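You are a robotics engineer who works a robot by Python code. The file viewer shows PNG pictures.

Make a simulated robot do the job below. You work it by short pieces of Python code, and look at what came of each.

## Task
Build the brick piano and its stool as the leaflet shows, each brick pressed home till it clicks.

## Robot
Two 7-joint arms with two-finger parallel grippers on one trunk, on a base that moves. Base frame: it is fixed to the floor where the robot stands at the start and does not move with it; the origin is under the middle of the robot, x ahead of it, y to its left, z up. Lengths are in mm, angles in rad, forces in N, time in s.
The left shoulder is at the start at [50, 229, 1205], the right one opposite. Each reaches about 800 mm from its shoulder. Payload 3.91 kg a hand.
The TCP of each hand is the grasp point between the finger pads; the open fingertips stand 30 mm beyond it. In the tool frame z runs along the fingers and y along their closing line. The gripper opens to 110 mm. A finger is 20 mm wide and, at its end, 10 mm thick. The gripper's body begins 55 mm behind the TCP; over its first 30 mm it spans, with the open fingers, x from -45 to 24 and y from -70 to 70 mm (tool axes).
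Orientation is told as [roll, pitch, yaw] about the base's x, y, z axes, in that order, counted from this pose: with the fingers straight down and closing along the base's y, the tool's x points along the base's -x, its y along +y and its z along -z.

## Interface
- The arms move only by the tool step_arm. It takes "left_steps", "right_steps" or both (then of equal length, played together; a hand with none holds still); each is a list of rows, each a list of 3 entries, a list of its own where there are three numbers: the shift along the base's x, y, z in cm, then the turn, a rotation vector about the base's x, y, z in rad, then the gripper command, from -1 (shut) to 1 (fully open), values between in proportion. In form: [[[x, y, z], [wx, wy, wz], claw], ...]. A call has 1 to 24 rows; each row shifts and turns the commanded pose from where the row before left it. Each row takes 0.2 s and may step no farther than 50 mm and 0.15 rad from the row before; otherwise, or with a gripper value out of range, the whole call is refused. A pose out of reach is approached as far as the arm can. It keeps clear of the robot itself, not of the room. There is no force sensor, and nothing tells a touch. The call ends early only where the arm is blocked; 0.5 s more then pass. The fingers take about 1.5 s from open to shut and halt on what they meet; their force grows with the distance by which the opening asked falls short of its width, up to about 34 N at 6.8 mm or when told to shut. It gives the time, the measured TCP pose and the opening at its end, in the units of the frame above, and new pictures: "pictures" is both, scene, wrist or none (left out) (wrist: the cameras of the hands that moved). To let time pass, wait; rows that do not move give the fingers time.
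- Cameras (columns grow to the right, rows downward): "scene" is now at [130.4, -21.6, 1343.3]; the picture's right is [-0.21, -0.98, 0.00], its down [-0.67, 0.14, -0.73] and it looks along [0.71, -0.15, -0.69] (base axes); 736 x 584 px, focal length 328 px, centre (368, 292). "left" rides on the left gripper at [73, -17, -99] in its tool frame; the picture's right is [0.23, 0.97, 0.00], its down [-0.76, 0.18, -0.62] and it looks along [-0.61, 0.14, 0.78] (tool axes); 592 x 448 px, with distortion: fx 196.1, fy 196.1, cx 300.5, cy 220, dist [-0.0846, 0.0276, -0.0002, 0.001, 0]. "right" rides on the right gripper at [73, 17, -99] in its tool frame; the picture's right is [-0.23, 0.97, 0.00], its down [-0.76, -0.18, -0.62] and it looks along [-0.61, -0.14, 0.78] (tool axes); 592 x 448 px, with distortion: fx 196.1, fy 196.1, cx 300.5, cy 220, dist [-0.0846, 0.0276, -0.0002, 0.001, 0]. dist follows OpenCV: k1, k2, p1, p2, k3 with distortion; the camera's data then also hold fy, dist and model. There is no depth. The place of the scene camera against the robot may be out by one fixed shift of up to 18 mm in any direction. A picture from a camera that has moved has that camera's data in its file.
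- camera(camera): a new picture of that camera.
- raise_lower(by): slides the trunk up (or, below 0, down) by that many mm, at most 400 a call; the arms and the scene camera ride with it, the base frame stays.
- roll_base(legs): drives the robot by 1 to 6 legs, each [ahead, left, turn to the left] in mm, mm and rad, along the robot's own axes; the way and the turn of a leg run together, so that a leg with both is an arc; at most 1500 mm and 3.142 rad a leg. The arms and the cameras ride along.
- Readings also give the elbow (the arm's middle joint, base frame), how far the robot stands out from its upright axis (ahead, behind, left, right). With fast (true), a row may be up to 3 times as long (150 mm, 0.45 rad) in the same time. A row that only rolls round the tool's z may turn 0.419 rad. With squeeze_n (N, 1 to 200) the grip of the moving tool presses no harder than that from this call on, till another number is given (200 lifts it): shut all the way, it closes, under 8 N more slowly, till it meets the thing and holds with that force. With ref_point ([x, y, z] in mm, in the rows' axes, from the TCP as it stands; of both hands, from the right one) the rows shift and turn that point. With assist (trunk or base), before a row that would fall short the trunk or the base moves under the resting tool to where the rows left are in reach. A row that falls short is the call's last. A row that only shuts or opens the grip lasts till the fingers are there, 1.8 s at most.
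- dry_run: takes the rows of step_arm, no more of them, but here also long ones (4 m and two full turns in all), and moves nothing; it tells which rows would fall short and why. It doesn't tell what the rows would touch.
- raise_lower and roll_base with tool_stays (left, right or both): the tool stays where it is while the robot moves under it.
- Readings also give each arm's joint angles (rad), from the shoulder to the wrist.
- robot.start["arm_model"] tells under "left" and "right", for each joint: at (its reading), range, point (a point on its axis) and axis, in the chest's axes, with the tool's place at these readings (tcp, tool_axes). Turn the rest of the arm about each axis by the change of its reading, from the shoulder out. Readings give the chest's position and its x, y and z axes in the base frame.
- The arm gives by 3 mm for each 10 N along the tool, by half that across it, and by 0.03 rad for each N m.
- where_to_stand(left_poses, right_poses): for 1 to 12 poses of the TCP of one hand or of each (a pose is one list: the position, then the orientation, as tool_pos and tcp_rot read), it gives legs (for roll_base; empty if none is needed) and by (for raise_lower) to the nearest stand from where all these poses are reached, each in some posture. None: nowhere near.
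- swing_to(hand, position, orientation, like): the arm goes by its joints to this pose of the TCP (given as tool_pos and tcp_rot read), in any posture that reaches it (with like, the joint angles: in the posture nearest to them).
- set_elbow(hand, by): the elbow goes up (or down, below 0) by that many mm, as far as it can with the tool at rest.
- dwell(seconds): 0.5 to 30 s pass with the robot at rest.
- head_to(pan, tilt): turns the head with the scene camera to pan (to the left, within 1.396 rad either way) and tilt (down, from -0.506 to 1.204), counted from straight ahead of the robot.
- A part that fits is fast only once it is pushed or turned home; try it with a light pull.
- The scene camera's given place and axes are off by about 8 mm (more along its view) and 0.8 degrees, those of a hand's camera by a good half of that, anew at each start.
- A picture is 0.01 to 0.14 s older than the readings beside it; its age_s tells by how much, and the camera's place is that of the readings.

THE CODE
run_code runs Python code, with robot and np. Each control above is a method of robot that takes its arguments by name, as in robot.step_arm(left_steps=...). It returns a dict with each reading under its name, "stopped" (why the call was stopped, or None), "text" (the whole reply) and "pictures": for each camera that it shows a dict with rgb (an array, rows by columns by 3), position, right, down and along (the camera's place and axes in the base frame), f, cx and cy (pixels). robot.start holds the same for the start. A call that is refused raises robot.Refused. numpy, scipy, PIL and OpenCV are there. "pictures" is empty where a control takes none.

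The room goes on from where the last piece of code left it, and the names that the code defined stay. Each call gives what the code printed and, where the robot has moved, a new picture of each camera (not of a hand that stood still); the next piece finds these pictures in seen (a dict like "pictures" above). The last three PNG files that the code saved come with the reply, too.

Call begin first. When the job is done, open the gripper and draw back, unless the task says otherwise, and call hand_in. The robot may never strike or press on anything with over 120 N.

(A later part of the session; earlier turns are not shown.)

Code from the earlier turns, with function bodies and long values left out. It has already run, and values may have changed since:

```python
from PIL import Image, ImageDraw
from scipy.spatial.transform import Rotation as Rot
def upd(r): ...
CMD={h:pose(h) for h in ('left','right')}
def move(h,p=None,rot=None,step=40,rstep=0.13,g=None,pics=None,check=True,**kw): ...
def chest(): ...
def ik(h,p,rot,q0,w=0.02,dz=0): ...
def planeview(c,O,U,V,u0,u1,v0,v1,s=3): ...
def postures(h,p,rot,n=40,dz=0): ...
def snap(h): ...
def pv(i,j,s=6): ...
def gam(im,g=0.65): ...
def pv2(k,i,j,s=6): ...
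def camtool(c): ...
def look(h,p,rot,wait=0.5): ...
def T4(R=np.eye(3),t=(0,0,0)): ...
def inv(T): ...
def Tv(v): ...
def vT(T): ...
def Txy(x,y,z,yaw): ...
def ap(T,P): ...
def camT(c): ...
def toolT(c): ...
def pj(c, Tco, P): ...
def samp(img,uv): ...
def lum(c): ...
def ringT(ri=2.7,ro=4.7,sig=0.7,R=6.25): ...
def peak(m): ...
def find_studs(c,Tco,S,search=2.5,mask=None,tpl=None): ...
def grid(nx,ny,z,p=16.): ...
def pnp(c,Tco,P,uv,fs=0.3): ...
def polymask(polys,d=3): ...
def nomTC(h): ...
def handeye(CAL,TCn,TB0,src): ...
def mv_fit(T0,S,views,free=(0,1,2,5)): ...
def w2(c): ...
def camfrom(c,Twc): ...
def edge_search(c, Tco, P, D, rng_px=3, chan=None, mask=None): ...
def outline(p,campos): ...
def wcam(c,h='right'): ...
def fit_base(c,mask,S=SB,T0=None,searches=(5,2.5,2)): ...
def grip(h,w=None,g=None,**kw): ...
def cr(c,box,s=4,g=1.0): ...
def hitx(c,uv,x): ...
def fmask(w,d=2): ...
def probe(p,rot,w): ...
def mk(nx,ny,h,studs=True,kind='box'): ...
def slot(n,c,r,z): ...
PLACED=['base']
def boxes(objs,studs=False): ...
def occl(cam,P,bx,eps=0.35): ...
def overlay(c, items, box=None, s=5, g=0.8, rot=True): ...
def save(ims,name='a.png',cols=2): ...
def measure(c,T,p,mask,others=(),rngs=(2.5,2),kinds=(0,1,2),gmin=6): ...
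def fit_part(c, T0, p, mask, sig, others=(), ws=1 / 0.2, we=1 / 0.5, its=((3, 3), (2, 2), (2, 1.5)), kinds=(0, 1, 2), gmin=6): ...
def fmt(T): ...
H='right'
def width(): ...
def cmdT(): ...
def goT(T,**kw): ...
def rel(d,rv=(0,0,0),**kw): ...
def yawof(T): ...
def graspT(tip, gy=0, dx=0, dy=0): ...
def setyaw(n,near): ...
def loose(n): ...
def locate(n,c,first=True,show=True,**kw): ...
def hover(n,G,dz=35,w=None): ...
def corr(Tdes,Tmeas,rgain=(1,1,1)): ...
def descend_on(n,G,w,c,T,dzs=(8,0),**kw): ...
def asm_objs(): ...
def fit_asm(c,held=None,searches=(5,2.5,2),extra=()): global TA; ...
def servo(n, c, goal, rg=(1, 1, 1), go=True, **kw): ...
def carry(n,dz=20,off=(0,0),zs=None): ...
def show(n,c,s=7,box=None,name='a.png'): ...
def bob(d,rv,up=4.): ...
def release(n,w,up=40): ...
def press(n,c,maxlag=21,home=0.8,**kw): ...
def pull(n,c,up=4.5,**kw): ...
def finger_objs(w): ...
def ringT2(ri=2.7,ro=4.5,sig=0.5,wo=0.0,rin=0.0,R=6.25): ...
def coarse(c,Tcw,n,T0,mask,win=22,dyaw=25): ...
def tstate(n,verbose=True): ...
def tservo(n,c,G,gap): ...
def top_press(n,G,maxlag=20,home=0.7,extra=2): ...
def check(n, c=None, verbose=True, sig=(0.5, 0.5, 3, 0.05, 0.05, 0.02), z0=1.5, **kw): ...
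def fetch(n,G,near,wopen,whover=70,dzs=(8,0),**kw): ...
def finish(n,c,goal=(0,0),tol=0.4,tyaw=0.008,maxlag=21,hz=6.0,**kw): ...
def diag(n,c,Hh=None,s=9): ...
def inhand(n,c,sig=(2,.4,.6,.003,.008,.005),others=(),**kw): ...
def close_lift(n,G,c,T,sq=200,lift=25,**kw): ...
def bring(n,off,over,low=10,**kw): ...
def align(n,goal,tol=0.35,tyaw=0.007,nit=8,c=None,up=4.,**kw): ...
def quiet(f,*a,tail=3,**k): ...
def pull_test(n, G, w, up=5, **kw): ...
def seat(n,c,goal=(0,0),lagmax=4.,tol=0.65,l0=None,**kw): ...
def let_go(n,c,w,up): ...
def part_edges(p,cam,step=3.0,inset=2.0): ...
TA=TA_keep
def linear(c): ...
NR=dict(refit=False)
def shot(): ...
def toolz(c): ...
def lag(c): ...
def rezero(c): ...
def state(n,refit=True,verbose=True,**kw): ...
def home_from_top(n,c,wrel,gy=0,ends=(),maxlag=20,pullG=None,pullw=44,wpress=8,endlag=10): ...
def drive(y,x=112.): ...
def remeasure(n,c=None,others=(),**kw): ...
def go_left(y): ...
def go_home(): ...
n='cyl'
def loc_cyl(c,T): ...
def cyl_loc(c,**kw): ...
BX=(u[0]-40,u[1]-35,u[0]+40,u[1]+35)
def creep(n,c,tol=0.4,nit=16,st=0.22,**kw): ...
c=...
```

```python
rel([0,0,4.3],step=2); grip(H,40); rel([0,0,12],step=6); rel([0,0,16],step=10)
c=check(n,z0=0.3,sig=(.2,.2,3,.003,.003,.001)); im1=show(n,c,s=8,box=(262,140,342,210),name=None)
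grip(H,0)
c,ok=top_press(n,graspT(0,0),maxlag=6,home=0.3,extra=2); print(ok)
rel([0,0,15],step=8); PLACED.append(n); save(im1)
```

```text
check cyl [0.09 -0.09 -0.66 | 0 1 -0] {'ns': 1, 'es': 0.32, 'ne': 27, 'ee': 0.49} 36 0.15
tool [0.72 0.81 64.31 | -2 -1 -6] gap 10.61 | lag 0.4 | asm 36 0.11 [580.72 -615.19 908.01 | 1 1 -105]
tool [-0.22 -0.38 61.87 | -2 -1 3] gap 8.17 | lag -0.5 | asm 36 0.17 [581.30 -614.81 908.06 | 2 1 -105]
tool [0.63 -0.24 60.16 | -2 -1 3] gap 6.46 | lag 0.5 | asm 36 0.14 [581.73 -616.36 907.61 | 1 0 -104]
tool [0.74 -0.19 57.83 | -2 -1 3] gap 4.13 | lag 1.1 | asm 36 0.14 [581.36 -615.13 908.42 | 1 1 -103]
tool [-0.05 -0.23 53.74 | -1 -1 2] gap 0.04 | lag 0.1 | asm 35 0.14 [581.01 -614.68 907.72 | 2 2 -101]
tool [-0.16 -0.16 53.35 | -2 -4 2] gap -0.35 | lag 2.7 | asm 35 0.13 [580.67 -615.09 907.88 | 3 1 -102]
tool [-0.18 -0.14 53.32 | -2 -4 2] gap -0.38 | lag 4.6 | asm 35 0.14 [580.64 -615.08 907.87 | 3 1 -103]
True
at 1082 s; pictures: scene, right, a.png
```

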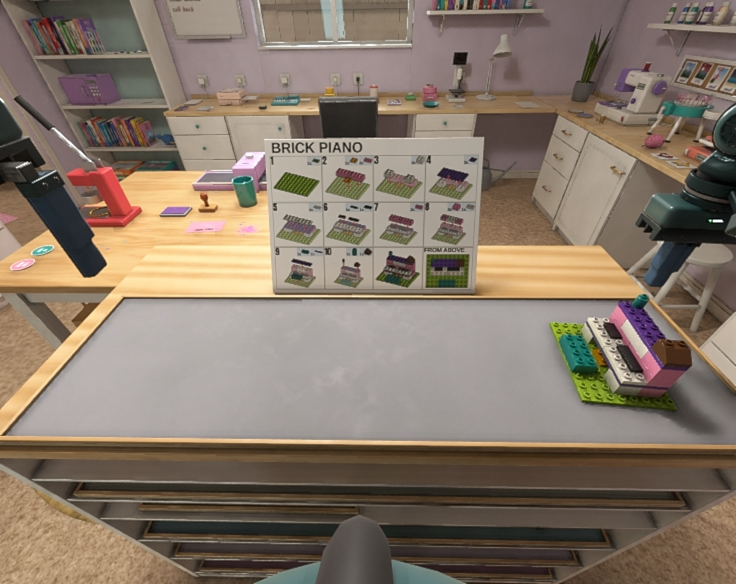

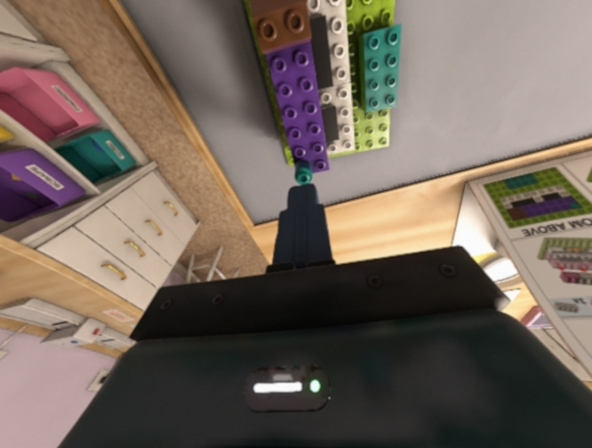

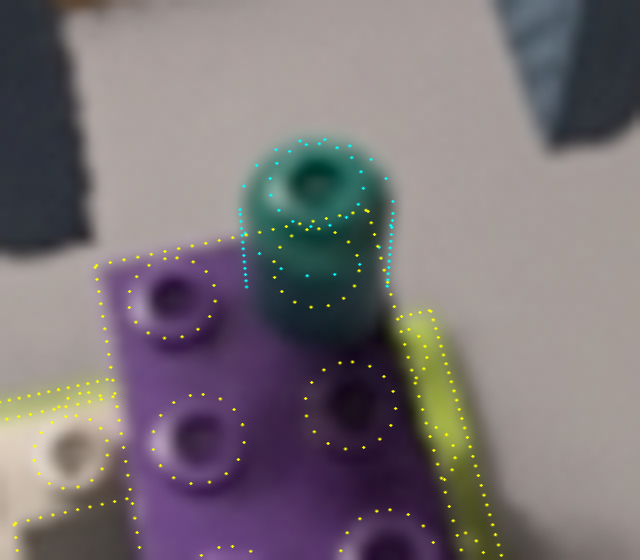

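```python
rel([0,0,1085-CMD[H][0][2]],step=25,g=1.0)
move(H,[590,-500,1085],[0,0,-1.675]); move(H,[590,-500,985],[0,0,-1.675],step=25)
cF=shot(); Ta,inf=fit_asm(cF,None); print(inf)
it=[(Ta@T,p,(255,255,0)) for T,p in asm_objs()]
uv=pj(cF,Ta,np.array([[x,y,z] for x in(-80,80) for y in (-64,64) for z in (0,100)])); print(uv.min(0),uv.max(0))
save(cr(cF,(170,110,450,280),5,0.75)[::-1,::-1])
```

```text
{'n': 25, 'e': 0.14, 'W': '[581.10 -615.71 908.58 | -2 -0 -104]'}
[221.86 198.29] [441.24 357.11]
at 1087 s; pictures: scene, right, a.png
```

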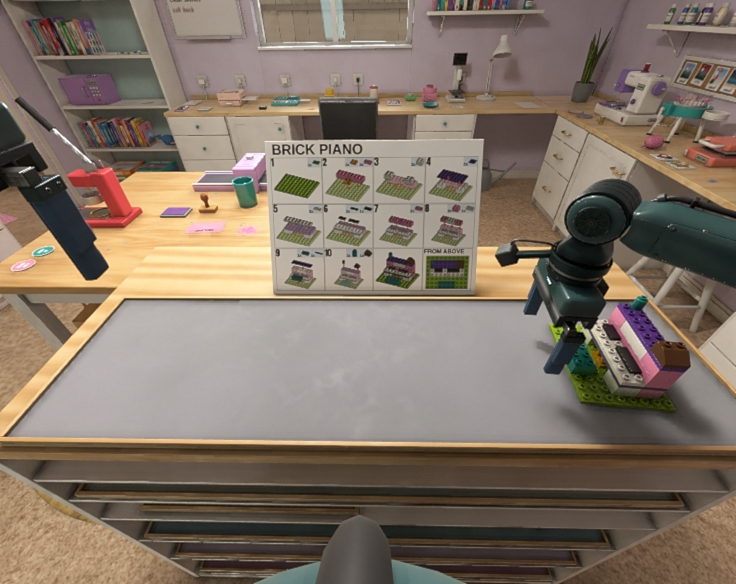

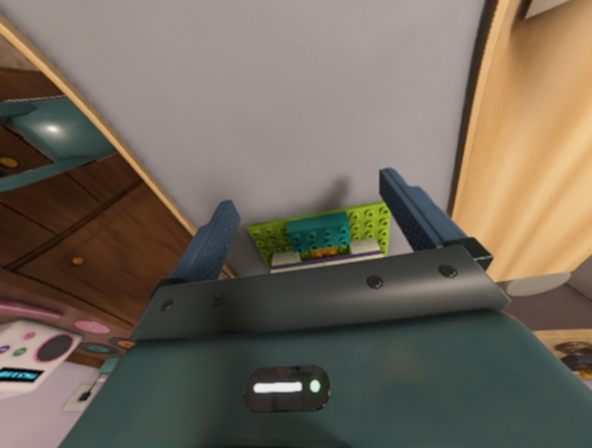

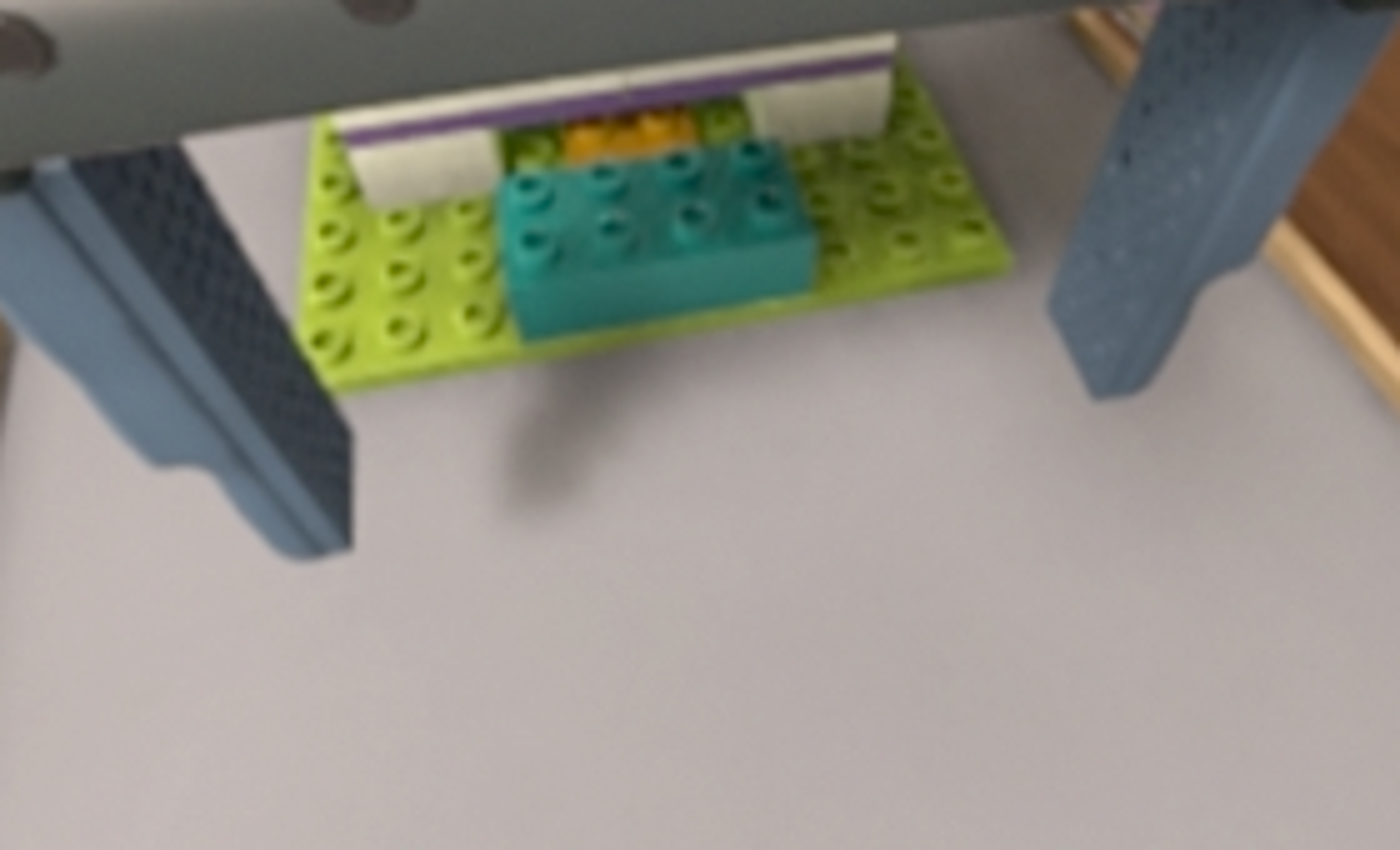

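```python
rr=Rot.from_rotvec([0,0,-0.104])*Rot.from_rotvec([-0.6,0,0])*Rot.from_rotvec([0,0,-np.pi/2])
try:
    move(H,[592,-505,1000],rr,rstep=0.1)
except RuntimeError as e: print(e)
cF=shot(); Ta,inf=fit_asm(cF,None); print(inf)
uv=pj(cF,Ta,np.array([[x,y,z] for x in(-80,80) for y in (-64,64) for z in (0,100)])); print(uv.min(0),uv.max(0))
b=(int(uv[:,0].min()),int(uv[:,1].min())-5,int(uv[:,0].max()),min(275,int(uv[:,1].max())))
save(cr(cF,b,6,0.75)[::-1,::-1])
```

```text
{'n': 29, 'e': 0.13, 'W': '[580.51 -615.67 908.85 | 1 -1 -102]'}
[227.73 130.03] [410.66 265.42]
at 1089 s; pictures: scene, right, a.png
```

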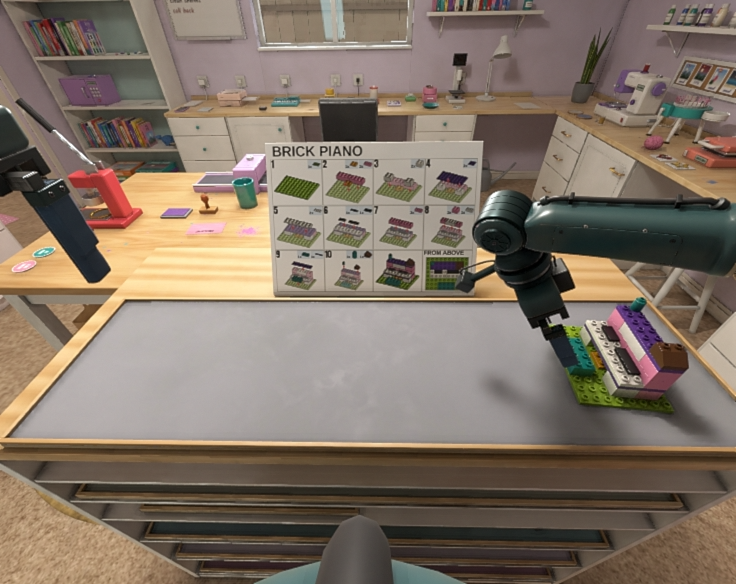

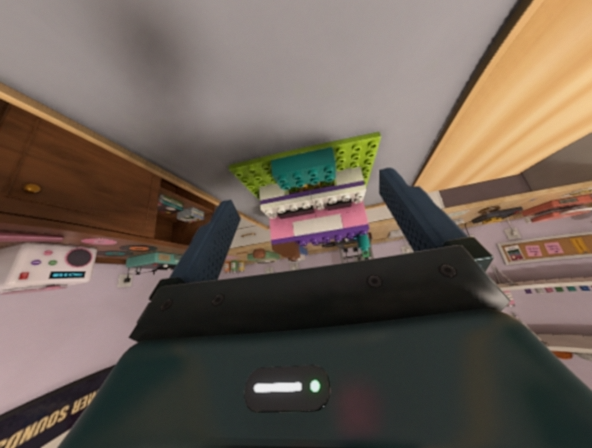

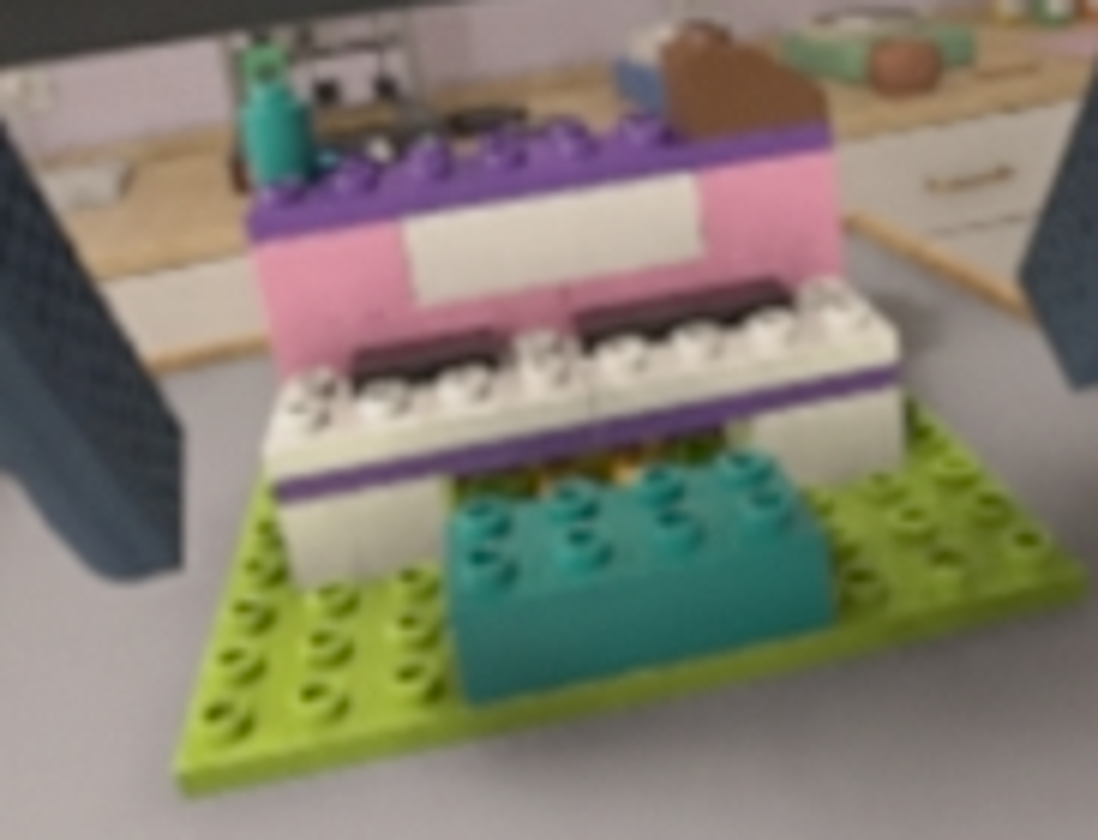

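```python
it=[(Ta@T,p,(255,255,0)) for T,p in asm_objs()]
imF=overlay(cF,it,b,6)
move(H,[592,-495,1090],Rot.from_rotvec([0,0,-1.675]),rstep=0.1)
move(H,[570,-640,1090],[0,0,0]); move(H,[568,-760,1090],[0,0,1.467])
rr=Rot.from_rotvec([0,0,-0.104])*Rot.from_rotvec([0.5,0,0])*Rot.from_rotvec([0,0,np.pi/2])
try:
    move(H,[568,-750,1000],rr,rstep=0.1,step=20)
except RuntimeError as e: print(e)
cB=shot(); Ta2=cB['Tcw']@TA
uv=pj(cB,Ta2,np.array([[x,y,z] for x in(-80,80) for y in (-64,64) for z in (0,100)])); print(uv.min(0),uv.max(0))
b2=(int(uv[:,0].min()),int(uv[:,1].min())-5,int(uv[:,0].max()),min(280,int(uv[:,1].max())))
save(imF,'a.png'); save(cr(cB,b2,5,0.75)[::-1,::-1],'b.png')
```

```text
[243.41 155.07] [408.36 278.37]
at 1099 s; pictures: scene, right, a.png, b.png
```

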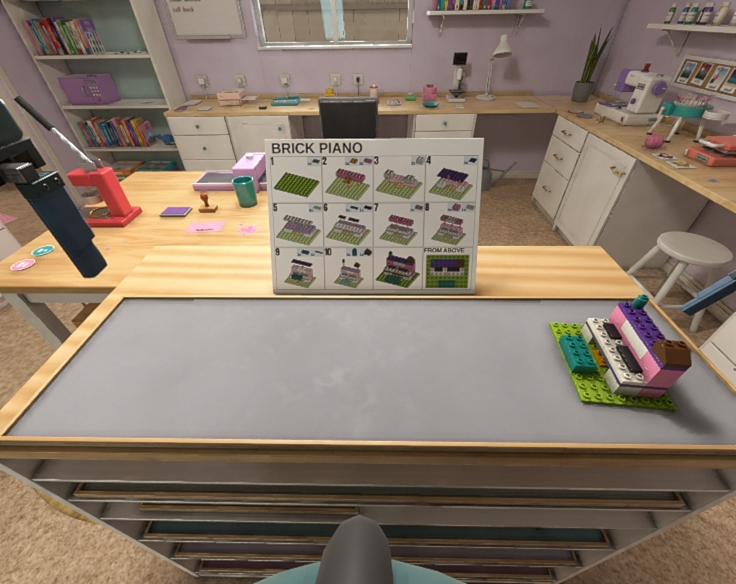

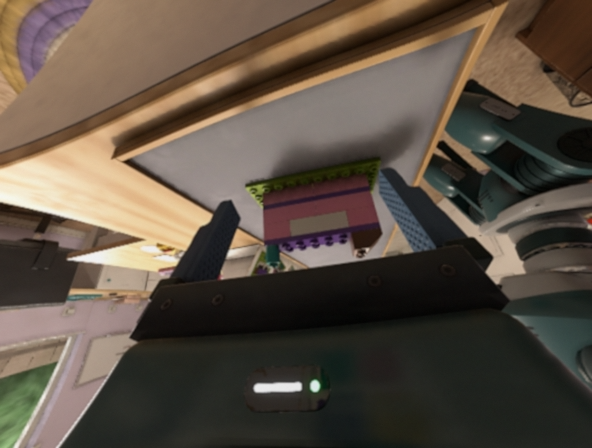

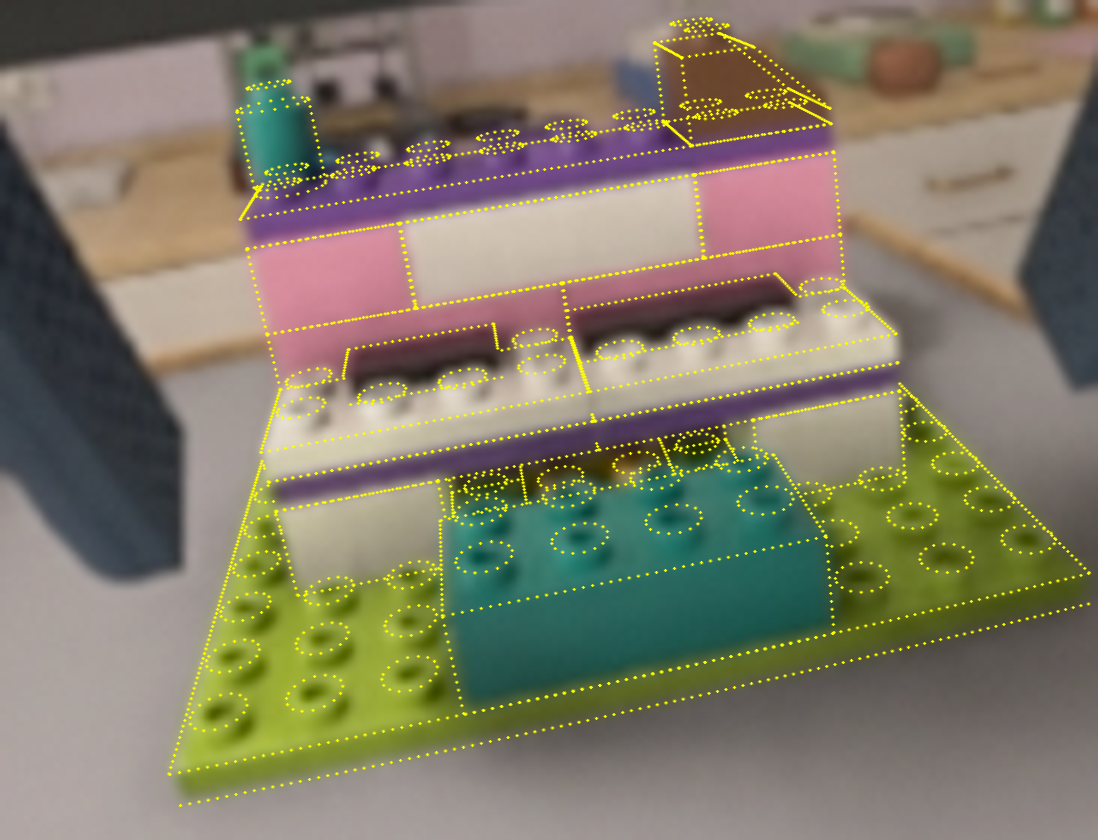

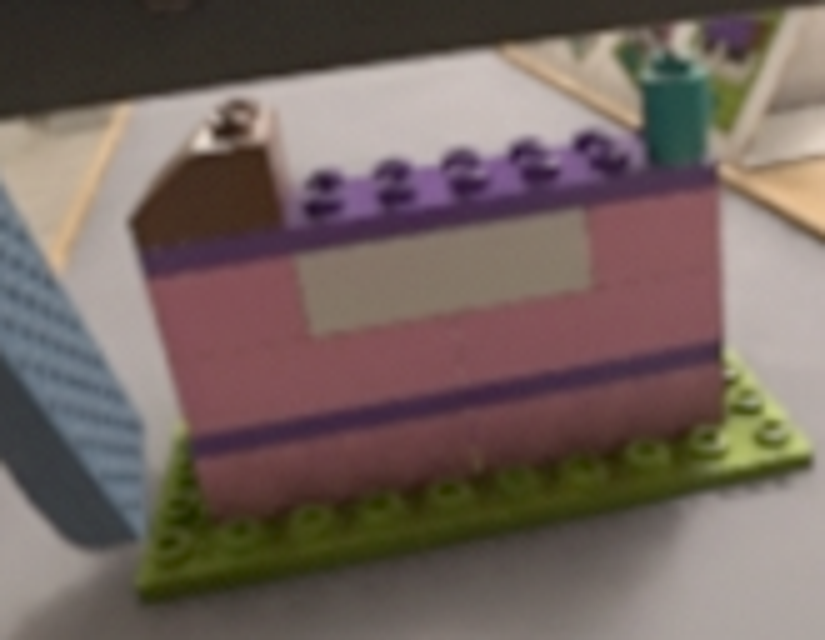

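```python
move(H,[568,-765,1100],[0,0,1.467],rstep=0.1,step=25)
move(H,[500,-600,1150],[0,0,0],g=1.0); move(H,[440,-520,1190],[0,0,0])
r=upd(robot.dwell(seconds=2)); print(r['right_tool_pos'],r['right_gripper_width'],r['left_tool_pos'],r['left_gripper_width'])
s=robot.camera(camera='scene')['pictures']['scene']
save(np.array(Image.fromarray(s['rgb']).crop((520,270,720,430)).resize((1000,800),Image.BICUBIC)),'a.png')
```

```text
[437.1, -519.7, 1192.5] 109.6 [469.6, 65.1, 1209.3] 109.9
at 1106 s; pictures: scene, right, a.png
```

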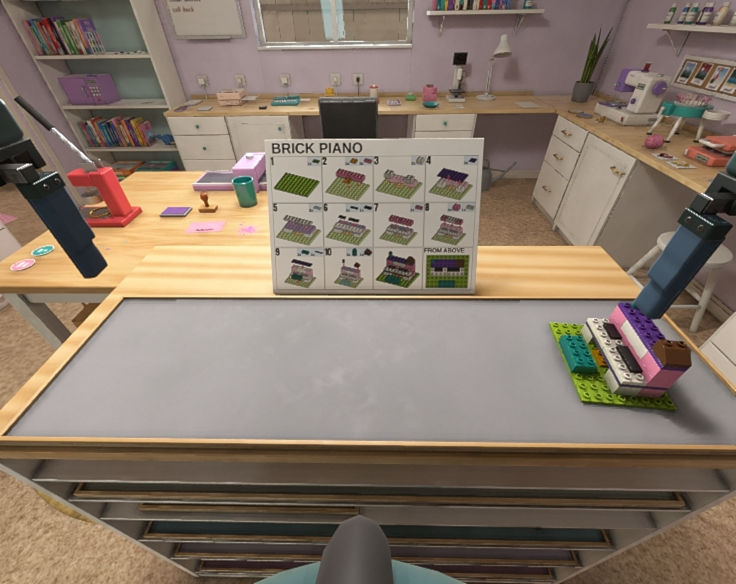

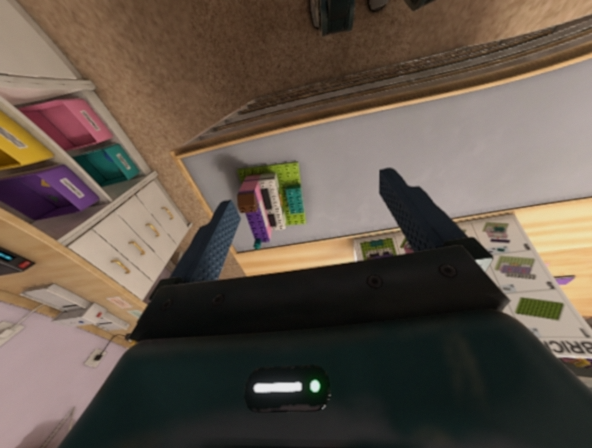

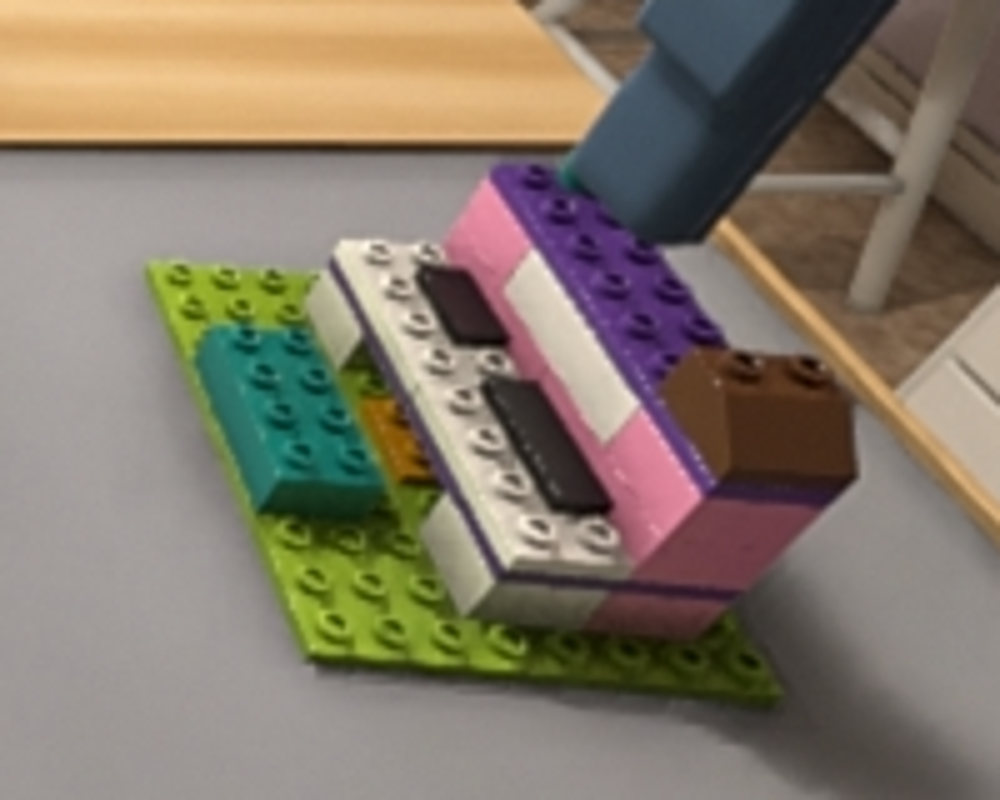

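Request:
hand_in()

```text
Handed in.
```

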